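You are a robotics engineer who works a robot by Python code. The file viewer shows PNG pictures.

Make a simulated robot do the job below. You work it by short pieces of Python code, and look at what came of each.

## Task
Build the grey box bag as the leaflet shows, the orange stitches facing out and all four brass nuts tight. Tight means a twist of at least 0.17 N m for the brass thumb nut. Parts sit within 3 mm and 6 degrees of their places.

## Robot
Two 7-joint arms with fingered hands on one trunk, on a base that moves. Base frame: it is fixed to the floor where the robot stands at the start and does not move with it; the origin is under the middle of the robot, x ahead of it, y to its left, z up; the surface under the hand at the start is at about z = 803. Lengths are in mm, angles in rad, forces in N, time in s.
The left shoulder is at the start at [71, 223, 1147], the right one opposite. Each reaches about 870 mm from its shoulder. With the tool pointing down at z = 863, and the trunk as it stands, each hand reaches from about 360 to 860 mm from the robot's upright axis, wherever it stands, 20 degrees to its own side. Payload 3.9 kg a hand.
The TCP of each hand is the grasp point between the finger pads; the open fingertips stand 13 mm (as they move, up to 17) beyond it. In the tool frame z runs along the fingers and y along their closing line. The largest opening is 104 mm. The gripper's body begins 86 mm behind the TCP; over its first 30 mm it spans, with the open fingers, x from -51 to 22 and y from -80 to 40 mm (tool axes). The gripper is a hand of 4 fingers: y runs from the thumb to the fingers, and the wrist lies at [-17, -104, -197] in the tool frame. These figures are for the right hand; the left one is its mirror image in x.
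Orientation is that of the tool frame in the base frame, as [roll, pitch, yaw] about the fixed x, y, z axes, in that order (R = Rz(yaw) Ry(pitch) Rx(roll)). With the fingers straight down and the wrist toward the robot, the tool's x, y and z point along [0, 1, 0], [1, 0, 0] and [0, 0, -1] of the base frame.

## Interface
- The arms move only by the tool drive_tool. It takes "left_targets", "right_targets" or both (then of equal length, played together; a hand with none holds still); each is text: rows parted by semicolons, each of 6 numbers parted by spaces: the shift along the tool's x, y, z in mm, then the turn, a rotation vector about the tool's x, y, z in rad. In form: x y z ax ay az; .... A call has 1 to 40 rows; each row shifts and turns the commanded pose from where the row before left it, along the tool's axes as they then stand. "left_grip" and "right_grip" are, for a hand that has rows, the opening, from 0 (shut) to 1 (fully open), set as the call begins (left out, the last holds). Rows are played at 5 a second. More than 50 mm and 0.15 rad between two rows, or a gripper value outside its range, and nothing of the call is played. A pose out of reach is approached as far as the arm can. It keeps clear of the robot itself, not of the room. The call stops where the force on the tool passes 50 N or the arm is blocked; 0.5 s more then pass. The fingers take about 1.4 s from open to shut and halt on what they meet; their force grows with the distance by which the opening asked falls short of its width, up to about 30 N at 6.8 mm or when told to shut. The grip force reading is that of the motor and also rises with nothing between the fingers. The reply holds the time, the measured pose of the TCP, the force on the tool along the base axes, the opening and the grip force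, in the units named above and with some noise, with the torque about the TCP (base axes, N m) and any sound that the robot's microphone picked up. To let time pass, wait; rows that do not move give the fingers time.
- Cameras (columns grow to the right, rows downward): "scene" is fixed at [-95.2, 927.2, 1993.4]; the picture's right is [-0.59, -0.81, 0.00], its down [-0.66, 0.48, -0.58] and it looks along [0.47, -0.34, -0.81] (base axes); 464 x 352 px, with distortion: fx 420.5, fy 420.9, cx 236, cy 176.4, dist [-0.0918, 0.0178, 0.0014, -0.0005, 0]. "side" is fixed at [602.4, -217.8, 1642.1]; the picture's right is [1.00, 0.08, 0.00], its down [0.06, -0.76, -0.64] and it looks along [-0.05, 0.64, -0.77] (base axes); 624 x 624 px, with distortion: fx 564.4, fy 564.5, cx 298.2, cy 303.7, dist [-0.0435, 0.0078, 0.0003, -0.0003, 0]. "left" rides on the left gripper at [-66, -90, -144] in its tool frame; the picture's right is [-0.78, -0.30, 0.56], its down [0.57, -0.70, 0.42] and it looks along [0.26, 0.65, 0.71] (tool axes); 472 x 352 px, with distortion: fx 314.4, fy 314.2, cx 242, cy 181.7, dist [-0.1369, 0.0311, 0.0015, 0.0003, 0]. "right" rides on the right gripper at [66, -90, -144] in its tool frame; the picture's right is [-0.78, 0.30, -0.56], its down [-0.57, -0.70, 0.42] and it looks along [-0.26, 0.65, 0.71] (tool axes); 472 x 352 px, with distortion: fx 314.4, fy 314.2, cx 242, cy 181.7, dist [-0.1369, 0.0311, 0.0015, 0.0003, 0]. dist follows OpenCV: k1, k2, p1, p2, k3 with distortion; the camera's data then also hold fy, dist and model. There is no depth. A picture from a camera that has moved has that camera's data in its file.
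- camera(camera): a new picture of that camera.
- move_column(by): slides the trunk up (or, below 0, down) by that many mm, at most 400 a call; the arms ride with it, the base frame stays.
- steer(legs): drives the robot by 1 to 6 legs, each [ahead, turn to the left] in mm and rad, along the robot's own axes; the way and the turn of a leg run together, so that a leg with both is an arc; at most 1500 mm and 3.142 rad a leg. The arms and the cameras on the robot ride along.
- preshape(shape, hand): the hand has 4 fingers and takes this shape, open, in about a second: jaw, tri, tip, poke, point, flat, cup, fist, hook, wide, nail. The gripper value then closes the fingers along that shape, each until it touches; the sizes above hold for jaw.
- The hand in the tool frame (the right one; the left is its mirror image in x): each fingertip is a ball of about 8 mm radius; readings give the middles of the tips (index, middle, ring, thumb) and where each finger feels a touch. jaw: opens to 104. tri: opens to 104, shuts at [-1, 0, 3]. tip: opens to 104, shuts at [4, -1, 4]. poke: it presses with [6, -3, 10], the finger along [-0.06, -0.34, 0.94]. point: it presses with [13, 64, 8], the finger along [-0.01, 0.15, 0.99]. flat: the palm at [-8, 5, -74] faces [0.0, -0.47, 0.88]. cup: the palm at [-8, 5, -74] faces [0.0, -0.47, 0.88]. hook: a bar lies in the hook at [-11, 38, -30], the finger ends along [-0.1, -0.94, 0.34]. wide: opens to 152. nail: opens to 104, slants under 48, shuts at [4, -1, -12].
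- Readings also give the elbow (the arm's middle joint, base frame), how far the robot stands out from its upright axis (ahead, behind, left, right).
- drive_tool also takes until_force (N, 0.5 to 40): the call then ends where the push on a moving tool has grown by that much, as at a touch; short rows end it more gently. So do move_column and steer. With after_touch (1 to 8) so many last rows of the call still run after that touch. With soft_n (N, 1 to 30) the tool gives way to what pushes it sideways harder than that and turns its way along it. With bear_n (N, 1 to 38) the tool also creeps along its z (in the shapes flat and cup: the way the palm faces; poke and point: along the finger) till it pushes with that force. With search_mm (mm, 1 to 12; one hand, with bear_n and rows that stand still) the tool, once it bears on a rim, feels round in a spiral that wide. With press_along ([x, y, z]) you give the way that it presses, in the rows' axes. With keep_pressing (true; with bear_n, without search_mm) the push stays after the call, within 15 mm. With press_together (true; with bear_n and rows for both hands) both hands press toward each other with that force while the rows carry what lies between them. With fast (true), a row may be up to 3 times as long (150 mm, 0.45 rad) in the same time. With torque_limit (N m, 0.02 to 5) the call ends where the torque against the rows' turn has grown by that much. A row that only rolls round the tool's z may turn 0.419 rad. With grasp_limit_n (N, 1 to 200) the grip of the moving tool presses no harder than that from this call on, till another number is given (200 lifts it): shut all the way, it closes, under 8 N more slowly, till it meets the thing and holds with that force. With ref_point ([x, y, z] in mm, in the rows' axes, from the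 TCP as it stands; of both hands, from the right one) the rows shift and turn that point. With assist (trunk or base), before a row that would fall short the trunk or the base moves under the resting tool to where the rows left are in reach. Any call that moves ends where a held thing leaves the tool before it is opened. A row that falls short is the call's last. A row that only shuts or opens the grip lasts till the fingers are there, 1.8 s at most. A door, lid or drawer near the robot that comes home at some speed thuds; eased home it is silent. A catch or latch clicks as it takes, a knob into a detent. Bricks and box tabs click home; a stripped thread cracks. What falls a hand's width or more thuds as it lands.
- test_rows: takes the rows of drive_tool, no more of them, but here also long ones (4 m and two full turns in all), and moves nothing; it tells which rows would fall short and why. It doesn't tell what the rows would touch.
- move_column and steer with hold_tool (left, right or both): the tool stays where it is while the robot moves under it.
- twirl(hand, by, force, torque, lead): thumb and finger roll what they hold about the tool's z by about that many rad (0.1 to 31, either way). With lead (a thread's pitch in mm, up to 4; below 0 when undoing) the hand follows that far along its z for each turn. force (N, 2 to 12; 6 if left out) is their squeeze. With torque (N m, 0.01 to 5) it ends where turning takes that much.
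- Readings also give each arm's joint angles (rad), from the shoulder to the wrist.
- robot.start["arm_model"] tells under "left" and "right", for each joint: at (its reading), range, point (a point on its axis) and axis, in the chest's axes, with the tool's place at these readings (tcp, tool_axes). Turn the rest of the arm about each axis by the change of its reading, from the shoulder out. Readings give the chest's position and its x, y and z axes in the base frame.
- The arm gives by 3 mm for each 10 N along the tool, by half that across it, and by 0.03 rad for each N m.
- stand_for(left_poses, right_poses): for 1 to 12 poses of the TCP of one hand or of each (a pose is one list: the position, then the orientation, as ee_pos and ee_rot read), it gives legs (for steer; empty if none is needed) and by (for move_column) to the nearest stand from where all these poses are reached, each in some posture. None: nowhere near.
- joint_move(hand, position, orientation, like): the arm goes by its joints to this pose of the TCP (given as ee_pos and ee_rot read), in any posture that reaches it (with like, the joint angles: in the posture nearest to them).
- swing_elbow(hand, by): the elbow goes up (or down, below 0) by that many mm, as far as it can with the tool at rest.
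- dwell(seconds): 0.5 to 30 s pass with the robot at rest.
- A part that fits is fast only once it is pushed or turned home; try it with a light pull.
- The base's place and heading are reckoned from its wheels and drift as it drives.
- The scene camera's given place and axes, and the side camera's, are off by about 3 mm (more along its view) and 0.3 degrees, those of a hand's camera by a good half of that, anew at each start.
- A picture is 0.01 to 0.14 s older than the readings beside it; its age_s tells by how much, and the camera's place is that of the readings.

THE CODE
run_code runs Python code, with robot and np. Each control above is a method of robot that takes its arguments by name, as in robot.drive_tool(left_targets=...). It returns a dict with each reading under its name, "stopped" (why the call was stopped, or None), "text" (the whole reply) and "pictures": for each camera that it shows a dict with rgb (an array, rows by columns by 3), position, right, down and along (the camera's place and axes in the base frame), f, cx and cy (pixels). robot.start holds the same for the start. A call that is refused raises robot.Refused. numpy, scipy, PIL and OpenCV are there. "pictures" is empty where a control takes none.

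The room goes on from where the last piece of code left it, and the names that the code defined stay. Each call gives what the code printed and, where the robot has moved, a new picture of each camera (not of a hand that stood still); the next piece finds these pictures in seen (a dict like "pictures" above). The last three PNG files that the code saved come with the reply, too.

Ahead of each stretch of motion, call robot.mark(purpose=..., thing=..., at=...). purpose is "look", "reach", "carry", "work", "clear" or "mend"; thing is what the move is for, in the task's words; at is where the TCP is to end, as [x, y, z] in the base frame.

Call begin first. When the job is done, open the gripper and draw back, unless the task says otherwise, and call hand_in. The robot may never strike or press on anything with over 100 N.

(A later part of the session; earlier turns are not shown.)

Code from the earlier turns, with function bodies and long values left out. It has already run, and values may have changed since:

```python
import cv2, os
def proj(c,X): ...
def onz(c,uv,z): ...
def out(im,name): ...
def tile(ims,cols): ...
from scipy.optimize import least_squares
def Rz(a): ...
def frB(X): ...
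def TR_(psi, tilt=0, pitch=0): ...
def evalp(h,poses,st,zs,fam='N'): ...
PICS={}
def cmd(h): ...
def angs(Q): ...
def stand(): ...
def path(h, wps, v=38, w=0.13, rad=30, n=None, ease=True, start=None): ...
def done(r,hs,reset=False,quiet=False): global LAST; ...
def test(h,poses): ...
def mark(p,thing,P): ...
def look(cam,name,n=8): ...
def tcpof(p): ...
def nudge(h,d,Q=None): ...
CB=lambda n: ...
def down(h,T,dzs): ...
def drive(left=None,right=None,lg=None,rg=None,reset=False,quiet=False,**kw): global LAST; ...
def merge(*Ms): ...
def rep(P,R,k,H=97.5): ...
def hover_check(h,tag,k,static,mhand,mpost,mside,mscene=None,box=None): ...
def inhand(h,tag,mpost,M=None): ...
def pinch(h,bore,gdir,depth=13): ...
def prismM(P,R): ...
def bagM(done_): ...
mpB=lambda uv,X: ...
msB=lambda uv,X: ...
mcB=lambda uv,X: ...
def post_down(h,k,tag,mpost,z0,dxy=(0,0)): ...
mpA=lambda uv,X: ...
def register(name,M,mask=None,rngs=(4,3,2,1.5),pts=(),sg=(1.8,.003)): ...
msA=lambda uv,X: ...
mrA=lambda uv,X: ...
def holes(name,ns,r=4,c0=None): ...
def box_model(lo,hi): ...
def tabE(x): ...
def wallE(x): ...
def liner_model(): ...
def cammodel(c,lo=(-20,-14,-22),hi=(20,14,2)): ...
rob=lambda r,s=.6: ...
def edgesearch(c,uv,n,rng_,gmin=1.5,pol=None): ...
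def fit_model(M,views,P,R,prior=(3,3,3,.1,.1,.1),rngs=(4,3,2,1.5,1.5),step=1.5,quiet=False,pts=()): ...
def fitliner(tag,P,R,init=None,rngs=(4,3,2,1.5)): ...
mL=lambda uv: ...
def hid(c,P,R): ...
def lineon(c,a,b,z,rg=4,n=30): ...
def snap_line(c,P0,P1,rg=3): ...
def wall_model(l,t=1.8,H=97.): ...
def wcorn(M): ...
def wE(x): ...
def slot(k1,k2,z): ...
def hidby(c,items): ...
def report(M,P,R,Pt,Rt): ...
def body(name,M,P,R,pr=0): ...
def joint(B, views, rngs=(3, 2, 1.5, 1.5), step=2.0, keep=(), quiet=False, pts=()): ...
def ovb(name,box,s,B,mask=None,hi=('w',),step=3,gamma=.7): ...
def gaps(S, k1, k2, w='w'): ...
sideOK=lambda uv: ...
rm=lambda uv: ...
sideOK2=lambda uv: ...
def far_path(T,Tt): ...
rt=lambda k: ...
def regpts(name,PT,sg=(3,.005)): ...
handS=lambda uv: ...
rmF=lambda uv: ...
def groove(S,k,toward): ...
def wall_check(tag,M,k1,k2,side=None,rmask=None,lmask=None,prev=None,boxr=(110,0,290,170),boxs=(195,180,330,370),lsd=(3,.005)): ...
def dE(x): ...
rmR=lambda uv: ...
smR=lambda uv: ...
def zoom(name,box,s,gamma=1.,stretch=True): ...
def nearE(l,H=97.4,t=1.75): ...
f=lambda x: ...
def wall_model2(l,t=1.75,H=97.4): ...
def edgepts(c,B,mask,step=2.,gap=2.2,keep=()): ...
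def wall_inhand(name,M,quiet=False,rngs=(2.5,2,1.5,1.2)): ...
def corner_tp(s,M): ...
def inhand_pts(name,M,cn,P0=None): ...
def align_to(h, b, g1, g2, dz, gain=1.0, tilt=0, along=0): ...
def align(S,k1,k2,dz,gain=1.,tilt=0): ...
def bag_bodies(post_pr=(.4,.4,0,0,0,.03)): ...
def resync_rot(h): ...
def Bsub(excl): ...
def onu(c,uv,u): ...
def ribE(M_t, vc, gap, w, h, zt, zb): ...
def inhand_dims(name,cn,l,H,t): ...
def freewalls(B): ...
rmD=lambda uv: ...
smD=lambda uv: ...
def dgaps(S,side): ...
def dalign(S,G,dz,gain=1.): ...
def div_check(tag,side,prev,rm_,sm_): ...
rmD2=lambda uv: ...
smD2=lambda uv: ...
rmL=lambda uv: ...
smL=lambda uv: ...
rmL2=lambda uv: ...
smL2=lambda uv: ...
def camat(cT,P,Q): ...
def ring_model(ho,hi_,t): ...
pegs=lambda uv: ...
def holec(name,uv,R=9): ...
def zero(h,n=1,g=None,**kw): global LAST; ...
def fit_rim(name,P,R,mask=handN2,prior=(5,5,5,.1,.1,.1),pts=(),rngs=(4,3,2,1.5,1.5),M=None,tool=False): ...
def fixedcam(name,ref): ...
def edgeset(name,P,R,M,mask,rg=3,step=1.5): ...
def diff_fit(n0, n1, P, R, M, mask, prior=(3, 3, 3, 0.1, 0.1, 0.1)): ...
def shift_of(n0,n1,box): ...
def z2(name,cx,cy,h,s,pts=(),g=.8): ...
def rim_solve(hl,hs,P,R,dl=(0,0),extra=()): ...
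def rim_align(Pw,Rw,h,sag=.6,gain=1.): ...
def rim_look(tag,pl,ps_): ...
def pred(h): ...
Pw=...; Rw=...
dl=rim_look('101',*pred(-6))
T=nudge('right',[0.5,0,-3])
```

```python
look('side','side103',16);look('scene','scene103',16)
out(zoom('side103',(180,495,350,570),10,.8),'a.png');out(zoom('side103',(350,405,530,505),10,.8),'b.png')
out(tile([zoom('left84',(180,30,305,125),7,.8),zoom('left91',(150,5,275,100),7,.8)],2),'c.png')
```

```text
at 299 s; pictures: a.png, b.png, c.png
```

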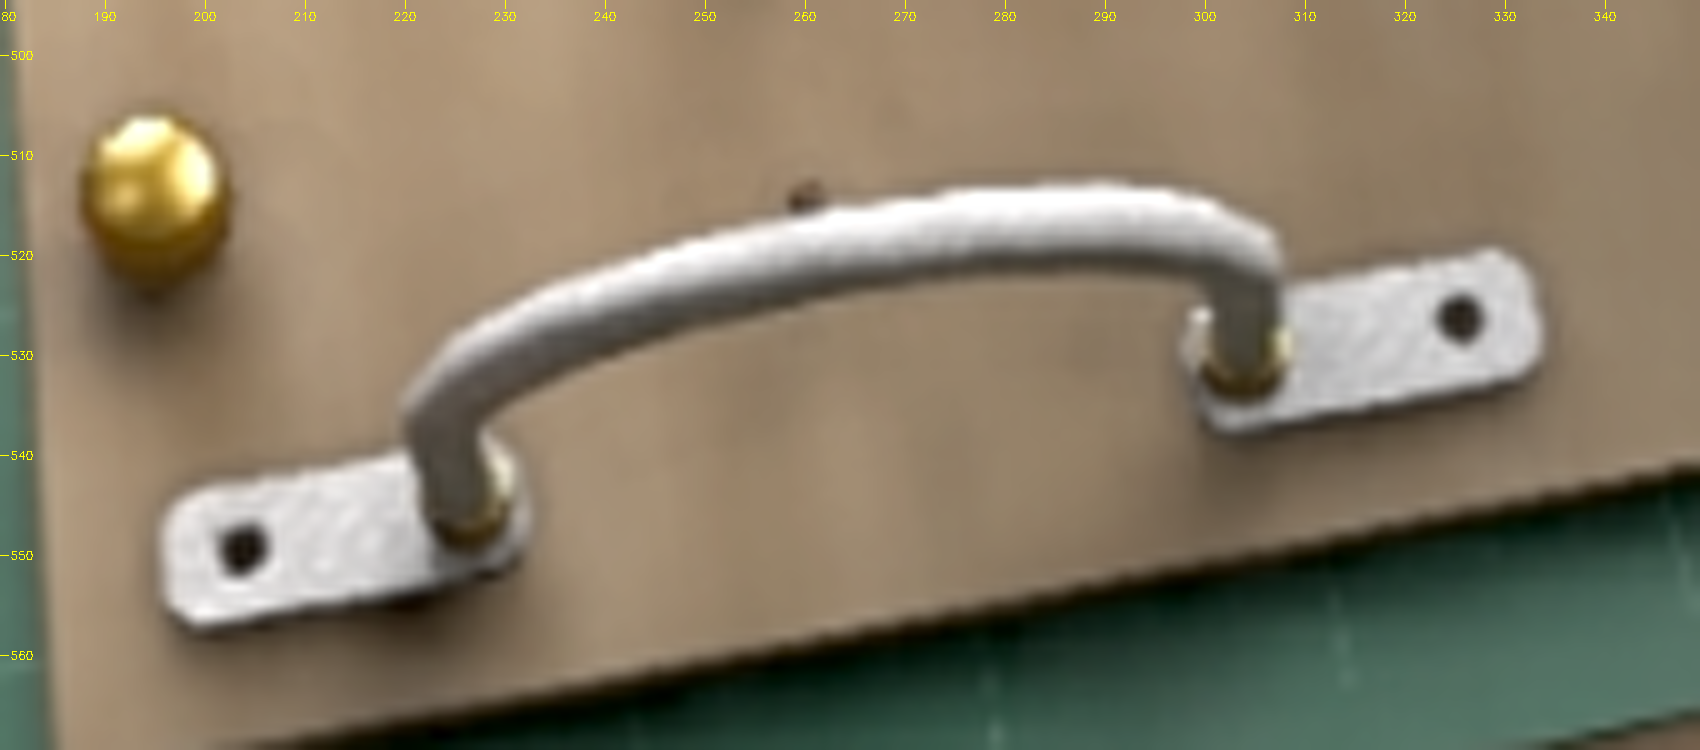

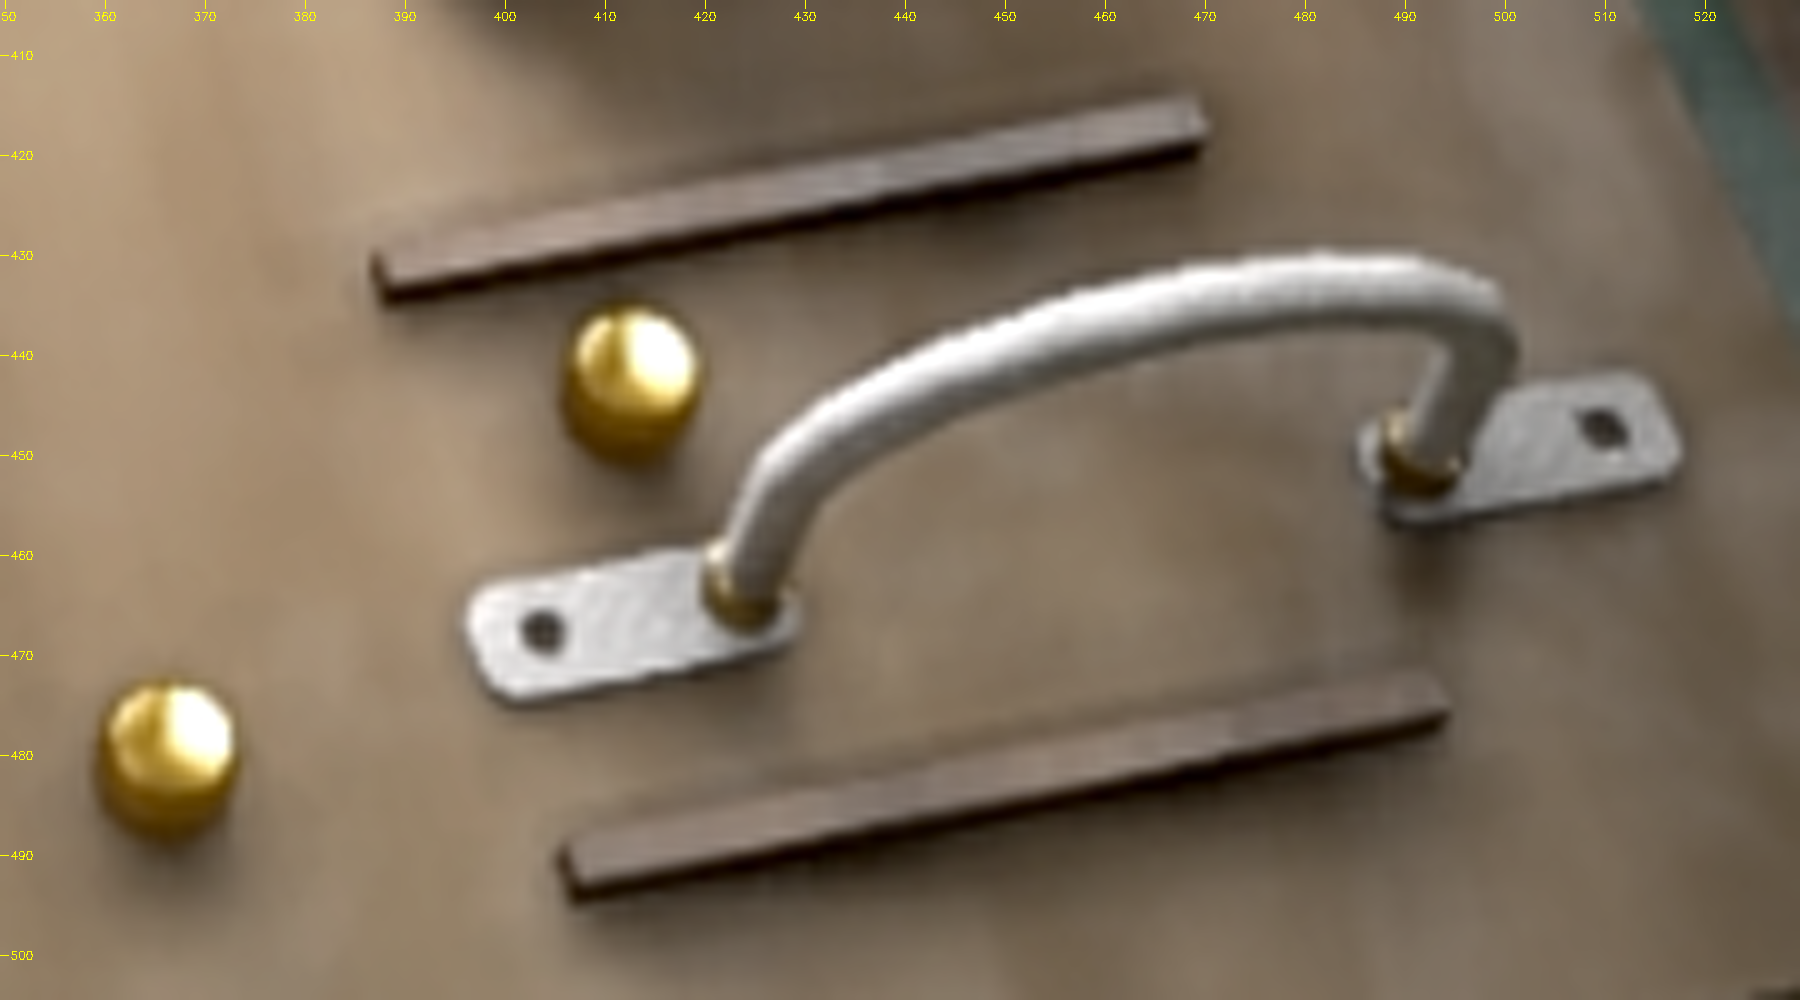

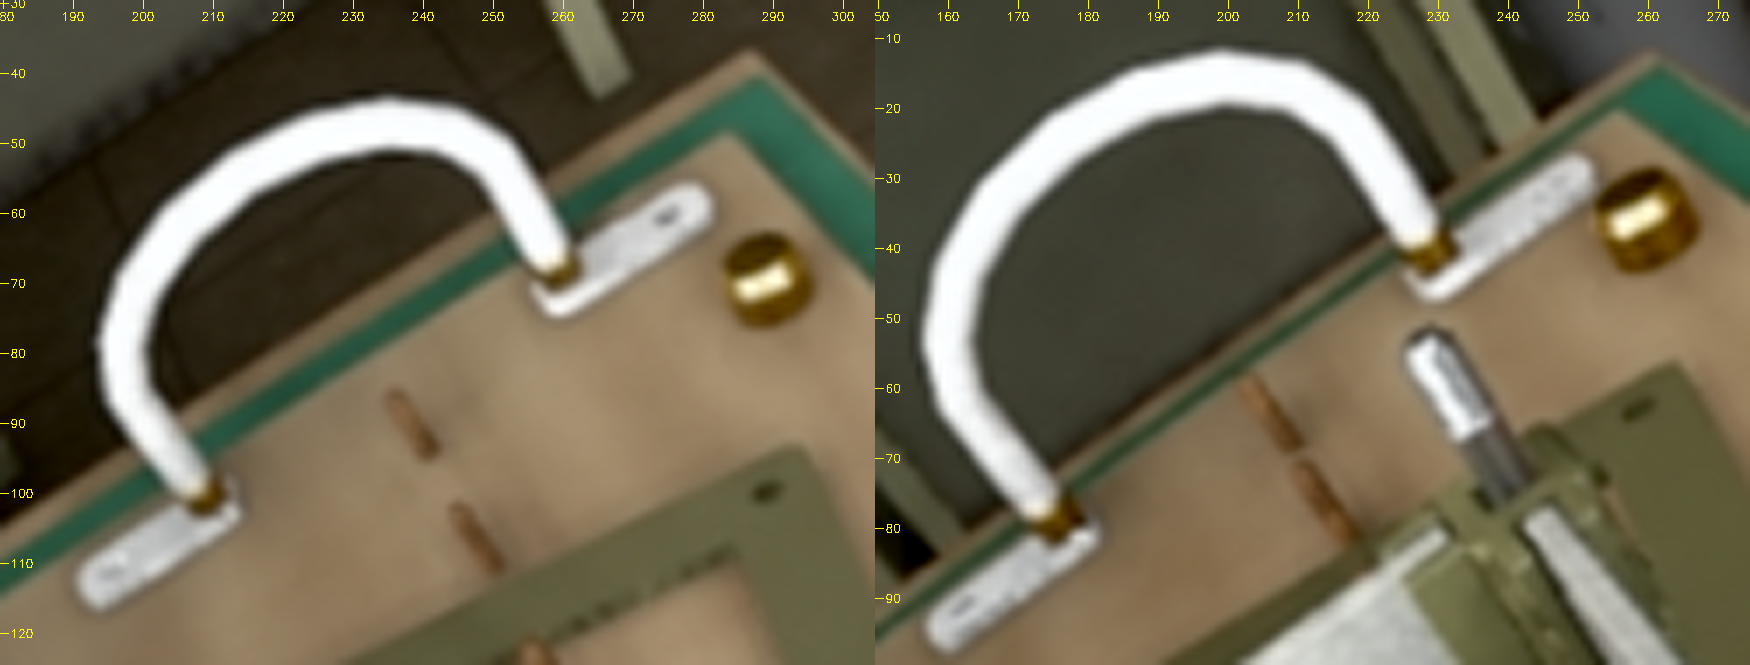

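```python
def vplane(c,v,u0,u1,z0,z1,s,g=.8):
    uu,zz=np.meshgrid(u0+(np.arange(int((u1-u0)*s))+.5)/s,z1-(np.arange(int((z1-z0)*s))+.5)/s);X=np.stack([uu,np.full_like(uu,v),zz],-1);p=proj(c,X).astype(np.float32)
    im=cv2.remap(c['rgb'],p[...,0],p[...,1],cv2.INTER_CUBIC);im=(255*(im/255.)**g).astype(np.uint8)
    for u in range(int(np.ceil(u0/10))*10,int(u1),10):x=int((u-u0)*s);cv2.line(im,(x,0),(x,8),(255,255,0));cv2.putText(im,str(u),(x-12,20),0,.35,(255,255,0))
    for z in range(int(np.ceil(z0/10))*10,int(z1),10):y=int((z1-z)*s);cv2.line(im,(0,y),(8,y),(255,255,0));cv2.putText(im,str(z),(10,y+4),0,.35,(255,255,0))
    return im
cs=CB('side103')
for uv in((203.7,549.3),(325.5,526.3),(403.6,467.7),(509.7,447.2)):print(onz(cs,holec('side103',uv,4)[0],819.))
out(tile([vplane(CB('left85'),-392.5,-135,85,805,905,7),vplane(cs,-392.5,-135,85,805,905,7)],1),'a.png')
zs=[1150,1200,1250,1280,1320]
for ps_ in([((286,-328,885),(90,t)) for t in(0,-10,-15,-20)],[((270,-328,883),(90,t)) for t in(-10,-15,-20)],[((286,-328,885),(-90,t)) for t in(0,10,20)]):
    m,q,_=evalp('right',ps_,stand()[0],zs);print(m.round(2))
m,q,_=evalp('right',[((-53,y,z),(0,t)) for t,y in((0,0),(-15,0),(-20,15),(15,0)) for z in(1000,1030)],stand()[0],[1380,1427,1480]);print(m.round(2))
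```

```text
[-115.34 -391.34  819.  ]
[  60.06 -391.95  819.  ]
[ 197.7  -328.06  819.  ]
[ 372.88 -328.06  819.  ]
[[-1.   -1.   -1.   -1.   -1.  ]
 [-1.   -1.   -1.   -1.   -1.  ]
 [ 0.6   0.42 -1.   -1.   -1.  ]
 [ 0.69  0.72  0.51 -1.   -1.  ]]
[[ 0.54  0.33 -1.   -1.   -1.  ]
 [ 0.63  0.67  0.5  -1.   -1.  ]
 [ 0.71  0.75  0.78  0.62 -1.  ]]
[[ 0.25  0.39 -1.   -1.   -1.  ]
 [ 0.26  0.36  0.48  0.48  0.3 ]
 [ 0.36  0.45  0.53  0.53  0.53]]
[[0.45 0.57 0.64]
 [0.38 0.49 0.62]
 [0.34 0.41 0.47]
 [0.29 0.37 0.44]
 [0.26 0.32 0.38]
 [0.22 0.28 0.35]
 [0.37 0.49 0.65]
 [0.31 0.41 0.56]]
at 299 s; pictures: a.png
```

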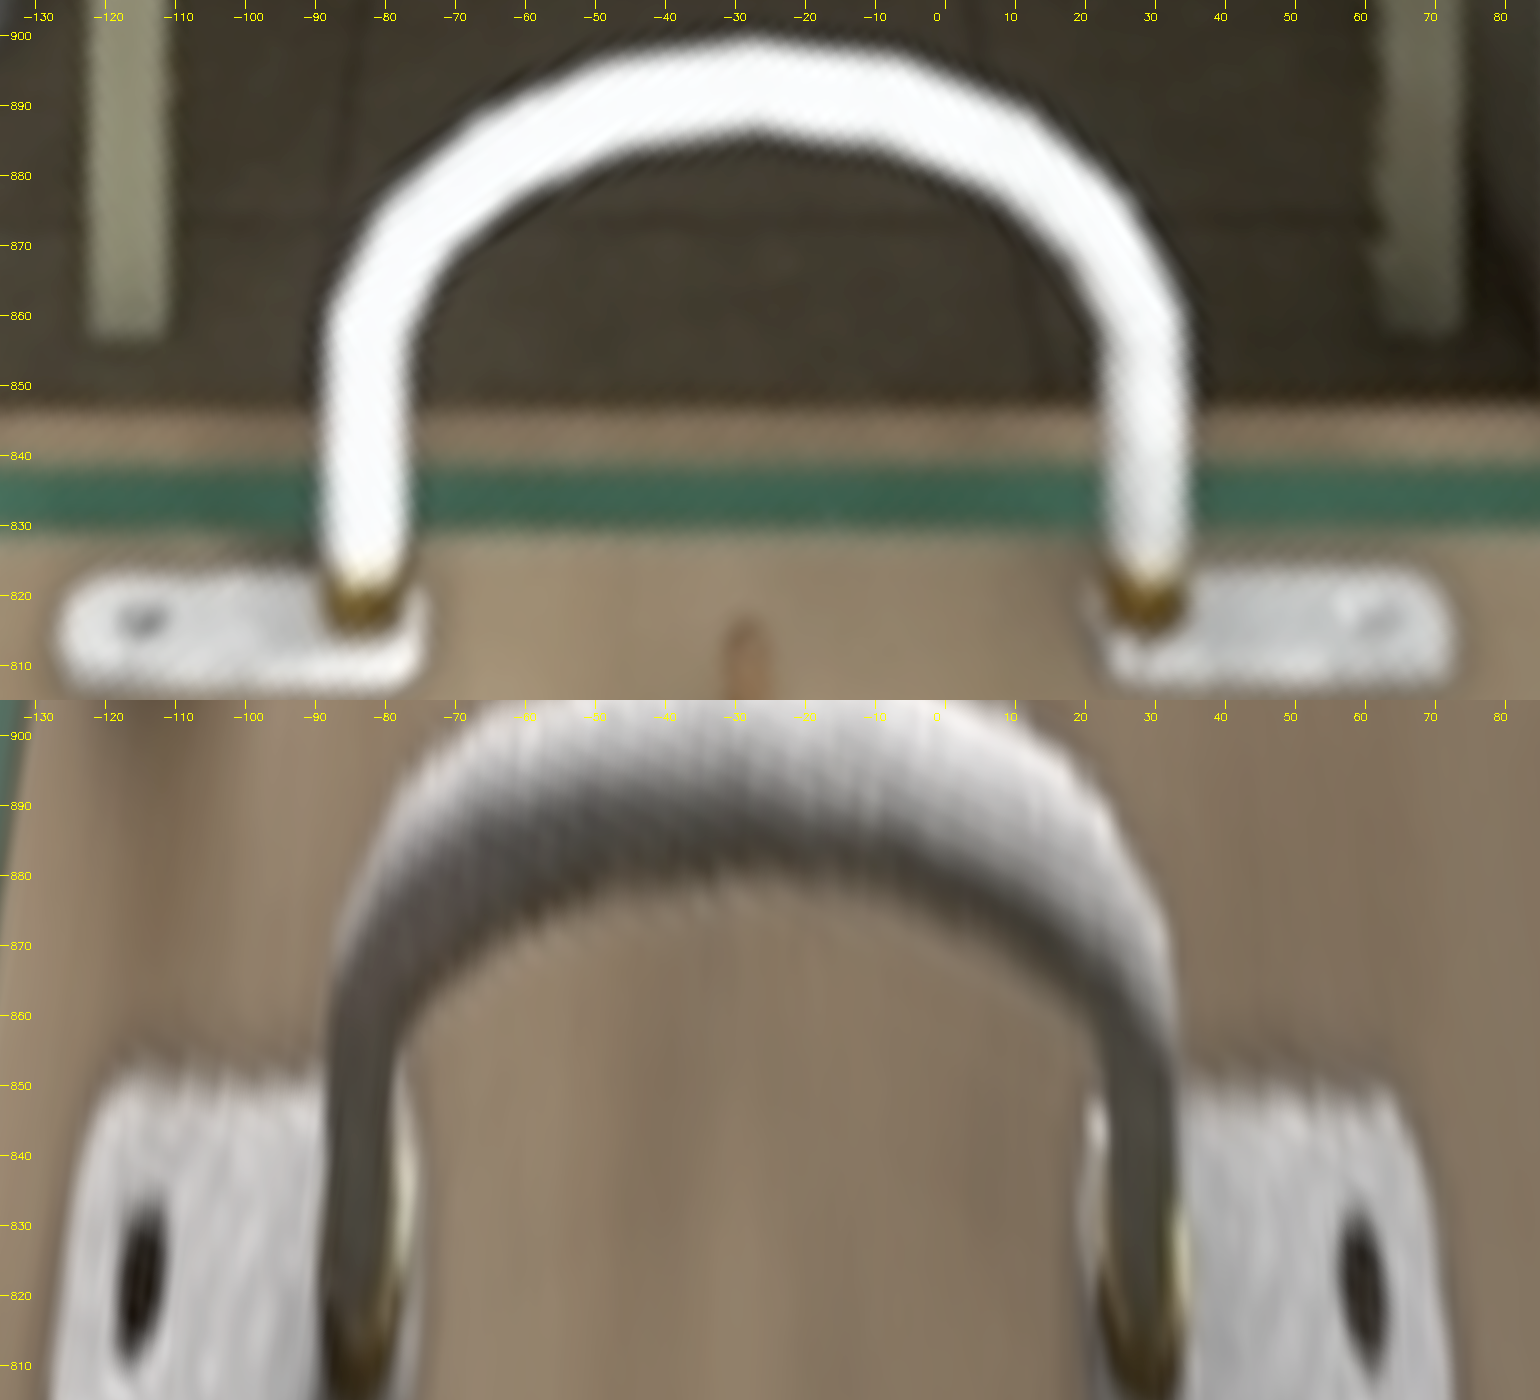

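```python
zs=[1250,1280,1310,1340,1370]
m,q,_=evalp('right',[((260,-328,891),(90,t)) for t in(-15,-20,-25,-30)]+[((245,-328,925),(90,-20))],stand()[0],zs);print(m.round(2))
m,q,_=evalp('right',[((x,y,z),(0,t)) for x in(53,-53) for t,y in((0,0),(-20,25)) for z in(1005,1035)],stand()[0],[1340,1380,1427,1480]);print(m.round(2))
m,q,_=evalp('left',[((72,171,1034),(-80,0)),((72,171,915),(-80,0))],stand()[0],[1280,1310,1427,1480]);print(m.round(2))
m,q,_=evalp('right',[((-27.5,-392,z),(90,0)) for z in(893,930,1030)],stand()[0],[1340,1380,1427,1480]);print(m.round(2))
```

```text
[[ 0.71  0.57 -1.   -1.   -1.  ]
 [ 0.79  0.81  0.64 -1.   -1.  ]
 [ 0.87  0.89  0.83  0.64 -1.  ]
 [ 0.95  0.97  0.95  0.8   0.57]
 [ 0.79  0.81  0.83  0.84  0.69]]
[[ 0.42  0.49  0.61  0.66]
 [ 0.4   0.43  0.53  0.67]
 [ 0.22  0.23  0.34  0.44]
 [ 0.34  0.2   0.27  0.4 ]
 [ 0.34  0.44  0.55  0.64]
 [ 0.24  0.36  0.48  0.61]
 [ 0.18  0.24  0.3   0.35]
 [-1.    0.2   0.26  0.33]]
[[0.49 0.51 0.67 0.79]
 [0.62 0.67 0.98 1.09]]
[[0.77 0.85 0.86 0.86]
 [0.69 0.78 0.85 0.86]
 [0.55 0.59 0.67 0.78]]
at 299 s; pictures: none, as the robot has not moved
```

```python
P0,Q0=cmd('right')
mark('clear','rim frame',P0+[0,-10,55])
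r=drive(right=[(P0+[0,0,0.3],Q0)],rg=0.33,quiet=True)
r=drive(right=path('right',[(P0+[0,0,25],Q0),(P0+[0,-14,58],TR_(-3,0,-2))],rad=10))
Qh=TR_(90);Ph_=np.array([-27.6-1,-391.7-4,895+38.])
mark('reach','near handle',Ph_-[0,0,38])
r=done(robot.preshape(shape='tri',hand='right'),['right'])
ps=path('right',[(np.array([-45,-200,990.]),TR_(45)),(Ph_+[0,15,30],TR_(87)),(Ph_,Qh)],rad=[60,25,0]);print(len(ps));test('right',ps)
r=drive(right=ps,rg=0.32)
for cam in('right','side','left'):look(cam,cam+'104',8)
out(zoom('right104',(0,0,472,352),3,.8),'a.png');out(tile([zoom('left104',(230,0,472,220),4,.7),zoom('side104',(180,220,310,350),6.7,.7)],2),'b.png')
```

```text
R t 301.3 P [-49.9 -16.2 983.1] ang [-3.33 -0.11 -2.27] dP [2.1 3.6 1.5] dR [-0.13 -0.26 -0.33] F [0.5 0.4 0.7] M [-0.04 -0.02 -0.01] w 34.1 g 0.0 
   q [-0.023, 0.243, -1.1, 1.873, -0.541, -1.37, 1.19] elb [-366. -304. 1144.] tips [[8.9, 24.5, -11.8], [-10.6, -4.5, -45.7], [-30.1, -6.7, -53.8], [-0.6, -26.8, -12.7]]
   >> right joints allow a turn about the tool's z of: [0.698, -5.061]
R t 302.2 P [-50.2 -15.9 982.7] ang [-3.27 -0.23 -2.27] dP [1.8 3.9 1.1] dR [-0.24 -0.26 -0.28] F [-0.4 -1.3 -0.5] M [-0.01 -0.02  0.  ] w 91.2 g 0.2 
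   q [-0.023, 0.243, -1.101, 1.871, -0.543, -1.37, 1.192] elb [-366. -304. 1144.] tips [[12.0, 56.0, 3.4], [-11.1, 53.9, 5.0], [-30.1, -6.7, -53.8], [-0.3, -58.7, 1.0]]
15
every row is in reach
right fingertips at the last pose, as now bent (base frame): [[498.0, 85.0, 931.0], [521.0, 89.0, 930.0], [555.0, 34.0, 988.0], [540.0, -24.0, 933.0]]
R t 305.8 P [ -27.3 -392.5  933.5] ang [89.49  0.    0.03] dP [1.3 3.2 0.5] dR [-0.03  0.   -0.51] F [-0.5  0.4 -0.1] M [ 0.03  0.06 -0.01] w 33.4 g 0.0 
   q [0.499, 1.333, -1.1, 1.606, 2.142, -0.871, -1.677] elb [-274. -526. 1365.] tips [[8.9, 24.0, 4.6], [-11.4, 24.3, 4.3], [-30.1, -6.7, -53.8], [-0.1, -25.1, 2.4]]
   >> right joints allow a turn about the tool's z of: [0.698, -2.443]
at 306 s; pictures: scene, right, side, a.png, b.png
```

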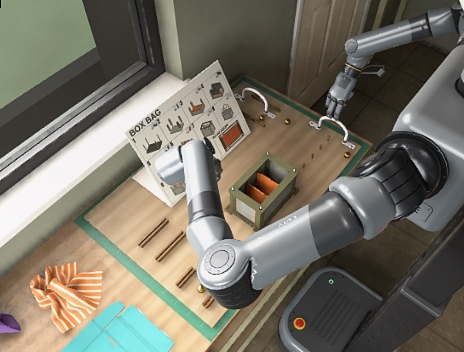

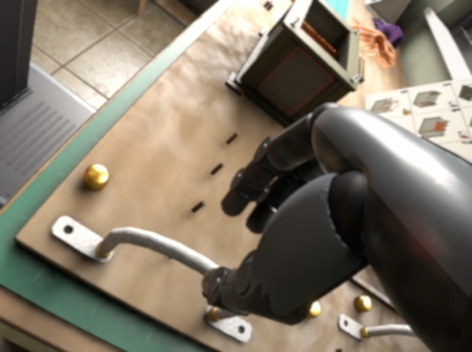

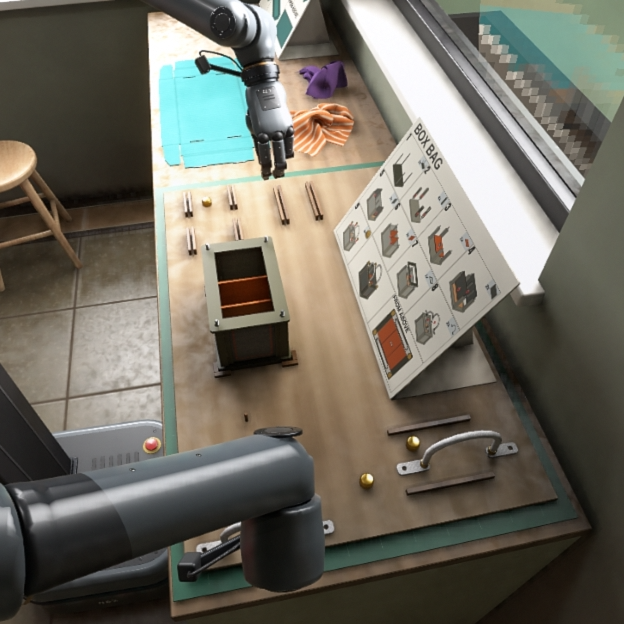

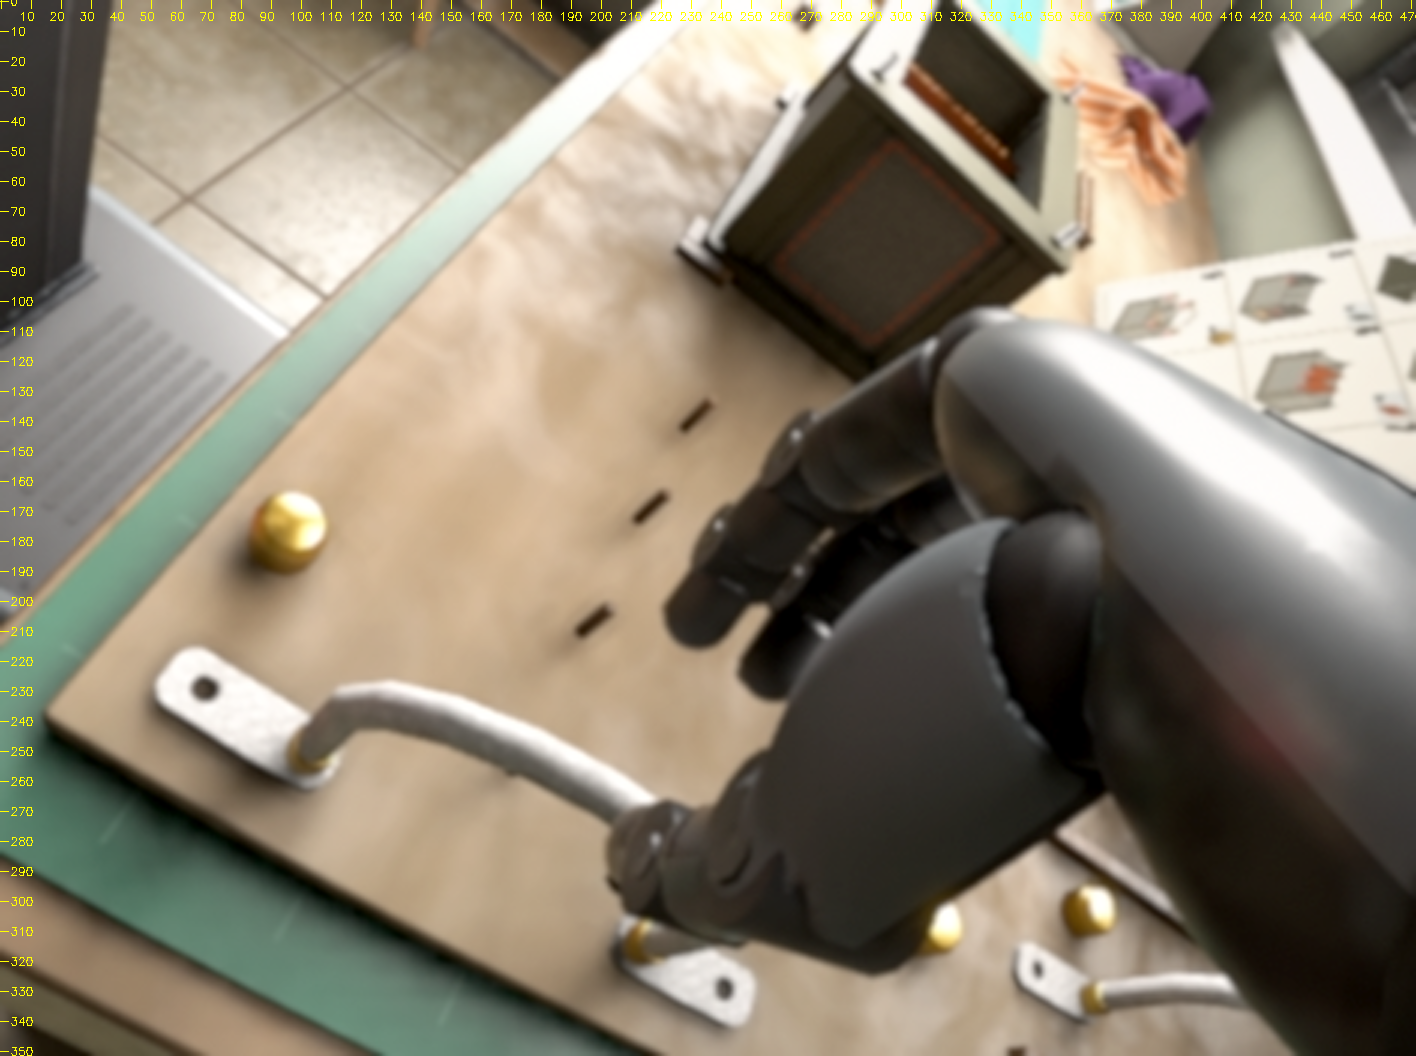

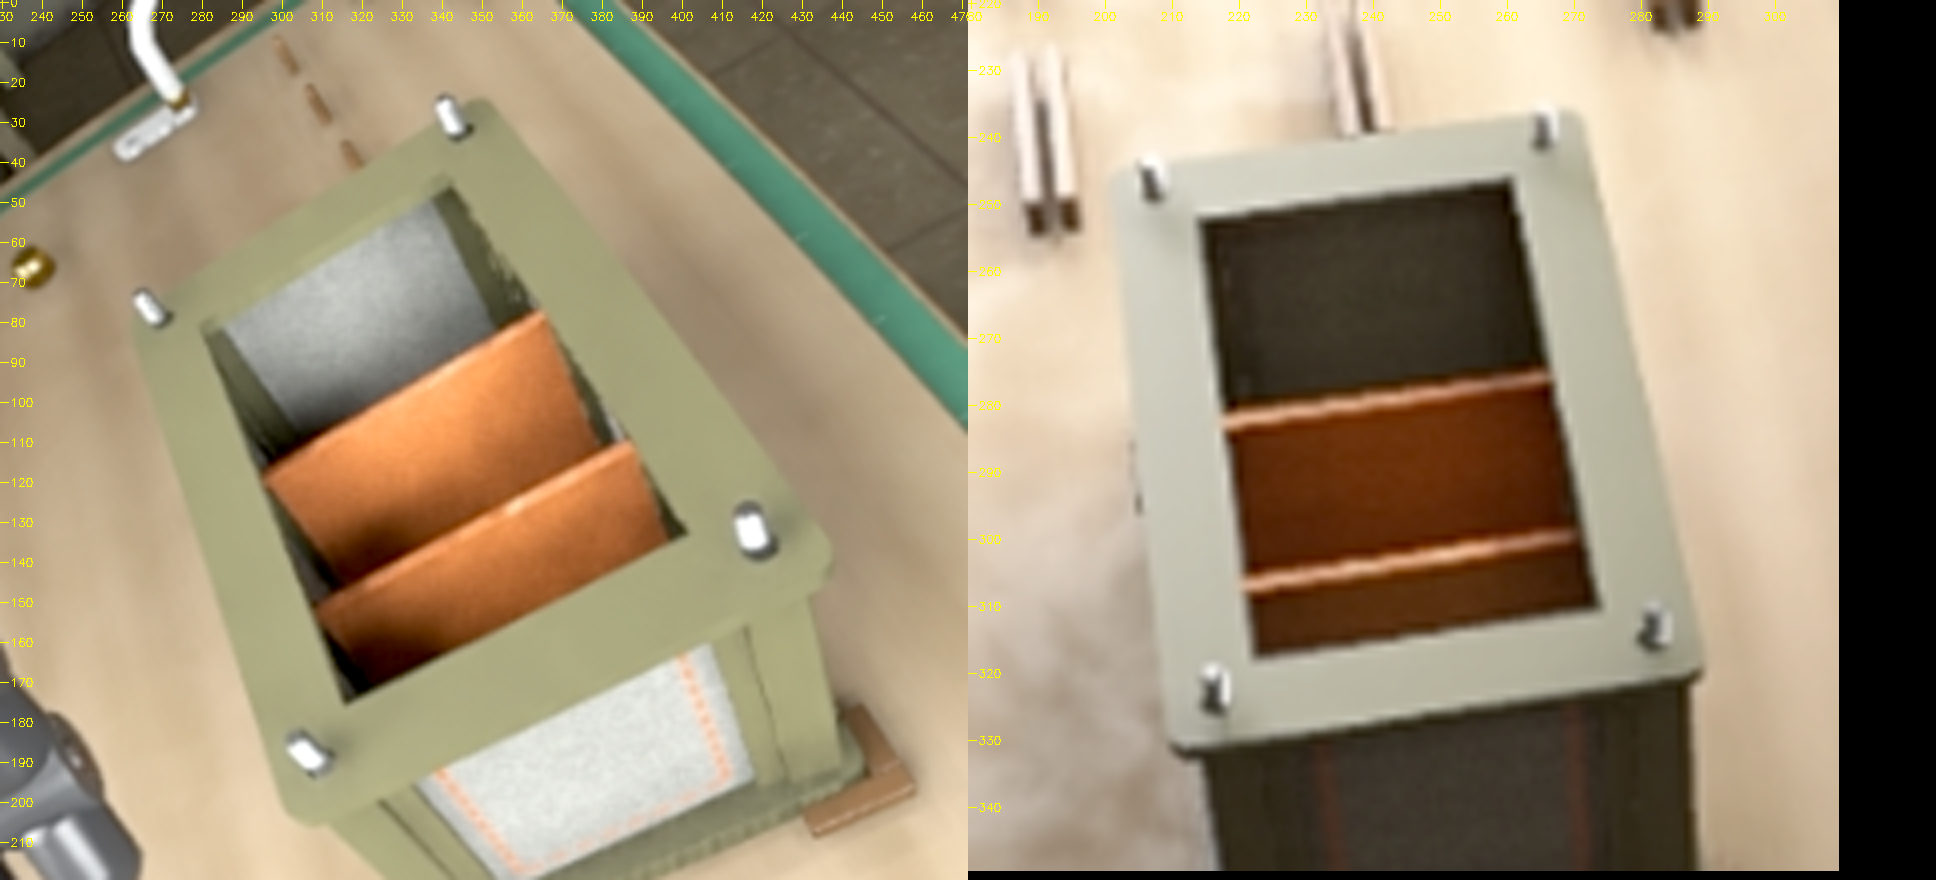

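```python
HH=np.array([(-87.76,0,0),(87.76,0,0)])
th=np.linspace(np.pi,0,11);ARCH=np.r_[[(-56,0,0)],np.c_[56*np.cos(th),0*th,40+36*np.sin(th)],[(56,0,0)]]
def arch_pts(n=4):return np.concatenate([a+(b-a)*np.linspace(0,1,n,endpoint=False)[:,None] for a,b in zip(ARCH[:-1],ARCH[1:])])
def handle_two(name,uvs,P,yaw=0):
    c=CB(name);f=lambda x:np.r_[(proj(c,HH@Rz(x[3]).T+x[:3])-uvs).ravel()*4,(x[:3]-P)/5]
    s=least_squares(f,np.r_[P,yaw]);return s.x[:3],Rz(s.x[3])
def ovh(name,box,s,P,R,c=None,g=.8):
    c=c or CB(name);ft=[(sx*x,y,0) for sx in(-1,1) for x in np.linspace(50,98,9) for y in(-10.5,10.5)]
    im=zoom(name,box,s,g)
    for X,col in((arch_pts(),(255,0,255)),(np.array(ft),(0,255,255)),(HH,(255,0,0))):
        for p in (proj(c,X@R.T+P)-box[:2]+.5)*s-.5:cv2.circle(im,(int(round(p[0])),int(round(p[1]))),2,col,-1)
    return im
uvs=np.array([holec('right104',(68,229),7)[0],holec('right104',(241.3,329.3),6)[0]]);print(uvs)
Pn,Rn=handle_two('right104',uvs,np.array([-27.6,-391.7,819]));Pt,Qt=tcpof(PICS['right104']);print(Pn,np.degrees(np.arctan2(Rn[1,0],Rn[0,0])),'tcp',Pt,angs(Qt),'arch top in tool',(Pn+[0,0,76]-Pt)@Qt)
out(ovh('right104',(30,190,290,352),6,Pn,Rn),'a.png')
```

```text
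[[ 68.04 229.1 ]
 [240.93 329.1 ]]
[ -26.83 -395.56  817.29] -0.21943061363722116 tcp [ -28.14 -392.43  934.5 ] [89.61 -0.05 -0.03] arch top in tool [-1.3  -3.15 41.21]
at 306 s; pictures: a.png
```

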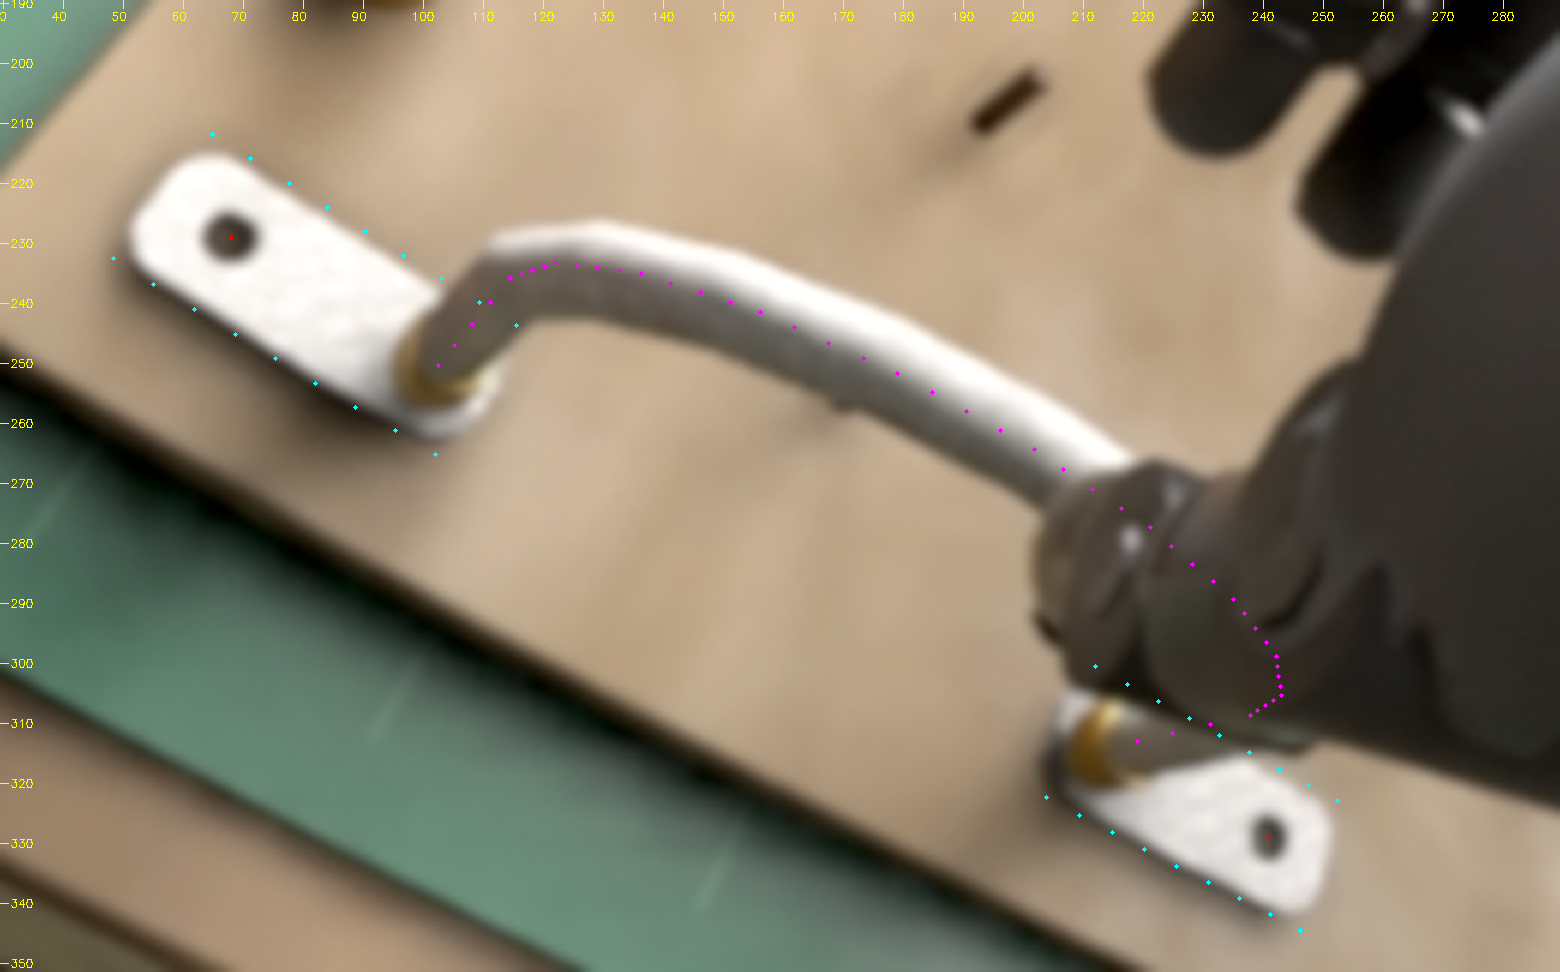

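```python
P0,Q0=cmd('right');T=(P0+Q0@[-0.1,-2.65,39.7],Rz(np.radians(.2))@Q0)
r=drive(right=path('right',[(P0+Q0@[-0.1,-2.65,22],T[1]),T],v=22,rad=8),until_force=2.5)
look('right','right105',8);c=CB('right105');print(proj(c,HH@Rn.T+Pn))
uv0=proj(c,HH@Rn.T+Pn);uvs=np.array([holec('right105',p,8)[0] for p in uv0]);print(uvs)
Pn2,Rn2=handle_two('right105',uvs,Pn);Pt,Qt=tcpof(PICS['right105']);print(Pn2,'arch top in tool',(Pn2+[0,0,76]-Pt)@Qt,(Pn+[0,0,76]-Pt)@Qt)
out(ovh('right105',(30,150,320,352),5,Pn2,Rn2),'a.png')
```

```text
R t 307.8 P [ -28.9 -395.4  893.2] ang [90.12  0.06  0.03] dP [-0.4  3.  -0.1] dR [-0.03  0.06 -0.08] F [-0.2 -0.5  0.6] M [0.02 0.04 0.01] w 33.4 g 0.0 
   q [0.494, 1.22, -1.126, 1.456, 2.14, -0.874, -1.759] elb [-259. -517. 1336.] tips [[8.9, 24.0, 4.6], [-11.4, 24.3, 4.3], [-30.1, -6.7, -53.8], [-0.1, -25.1, 2.4]]
   >> right joints allow a turn about the tool's z of: [0.698, -3.142]
[[ 80.81 207.79]
 [270.92 323.4 ]]
[[ 80.52 206.21]
 [271.57 318.9 ]]
[ -27.61 -393.44  817.72] arch top in tool [-2.07  1.79 -1.04] [-2.85 -0.33 -0.61]
at 308 s; pictures: scene, right, side, a.png
```

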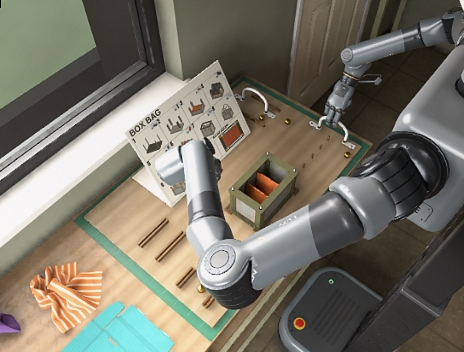

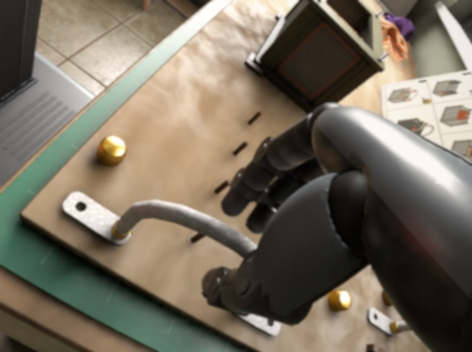

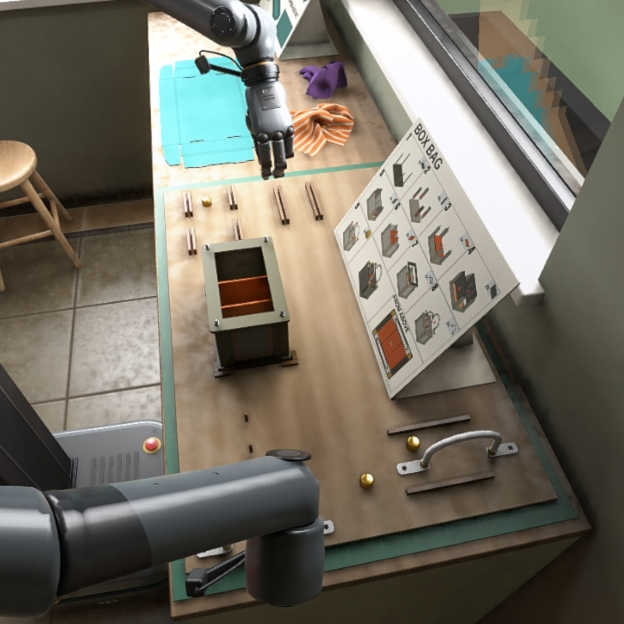

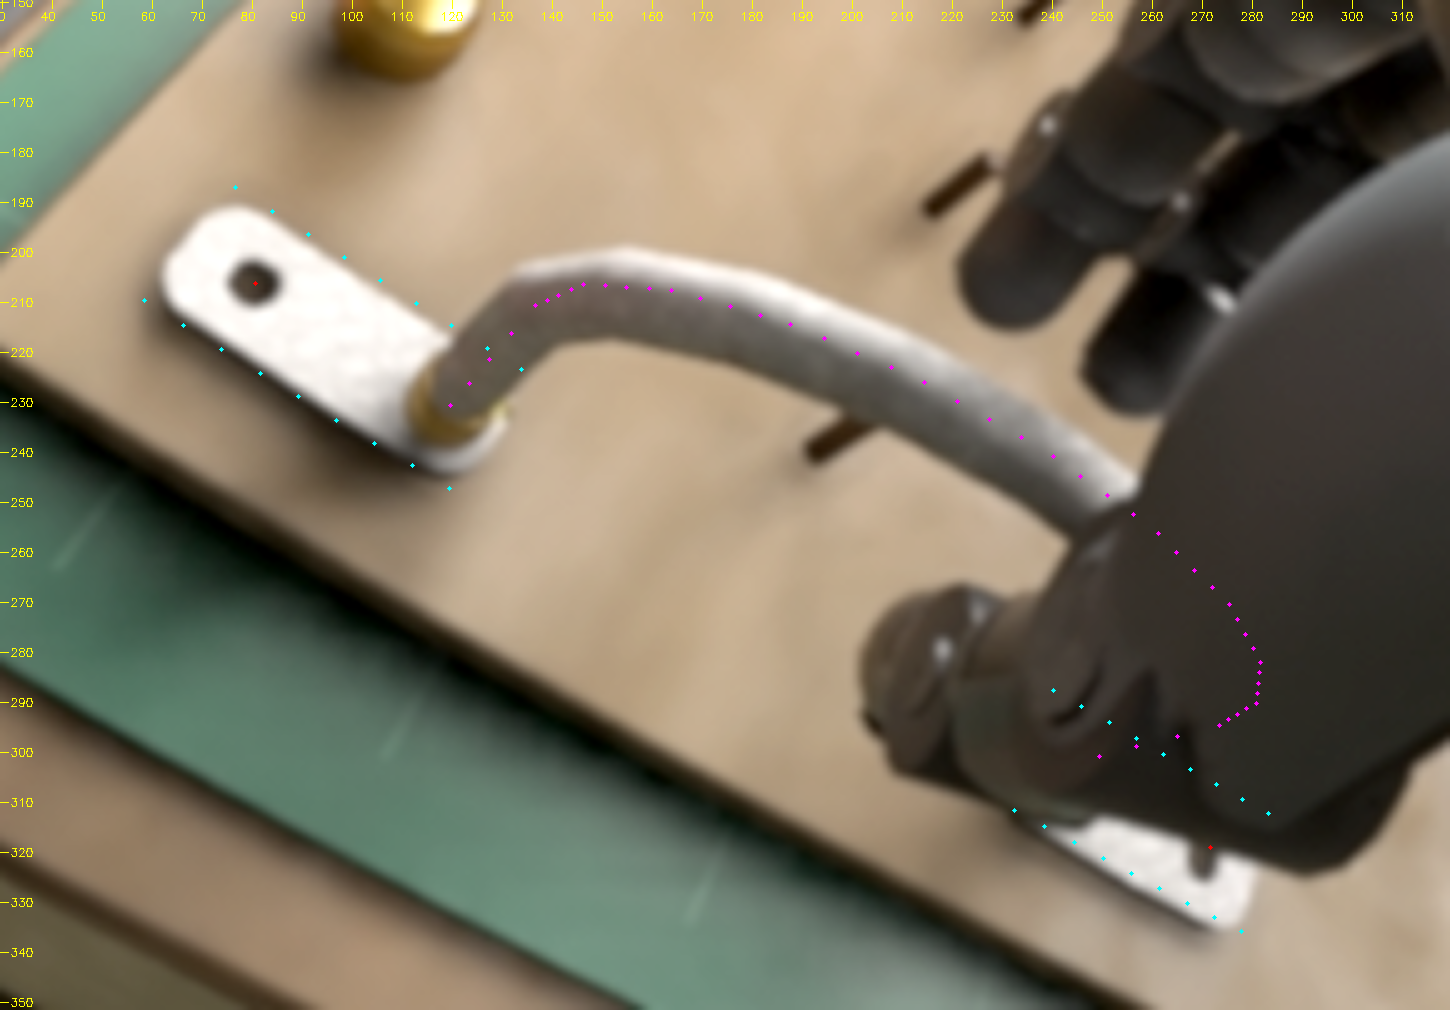

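```python
r=drive(right=[cmd('right')],rg=0,grasp_limit_n=12)
look('right','right106',8)
out(ovh('right106',(30,150,320,352),5,Pn+[0,1,0],Rn),'a.png')
```

```text
R t 309.9 P [ -28.8 -395.1  893.5] ang [90.12  0.06  0.09] dP [-0.3  3.3  0.2] dR [-0.09  0.06 -0.08] F [-0.1  0.   0.4] M [ 0.01  0.01 -0.04] w 8.0 g 12.3 
   q [0.494, 1.22, -1.126, 1.456, 2.138, -0.874, -1.759] elb [-265. -514. 1338.] tips [[8.1, 12.2, 4.5], [-11.1, 11.5, 2.7], [-29.8, -6.6, -60.2], [-0.5, -11.0, 1.5]]
   >> left_mean force: [0.11, -0.05, 0.04]
   >> right_mean force: [0.11, 0.05, 0.14]
   >> right_touch: [[8.6, 6.2, 2.6], [-11.1, 5.7, 2.4], -, [0.0, -4.9, 0.9]]
   >> right joints allow a turn about the tool's z of: [0.698, -3.142]
at 310 s; pictures: scene, right, side, a.png
```

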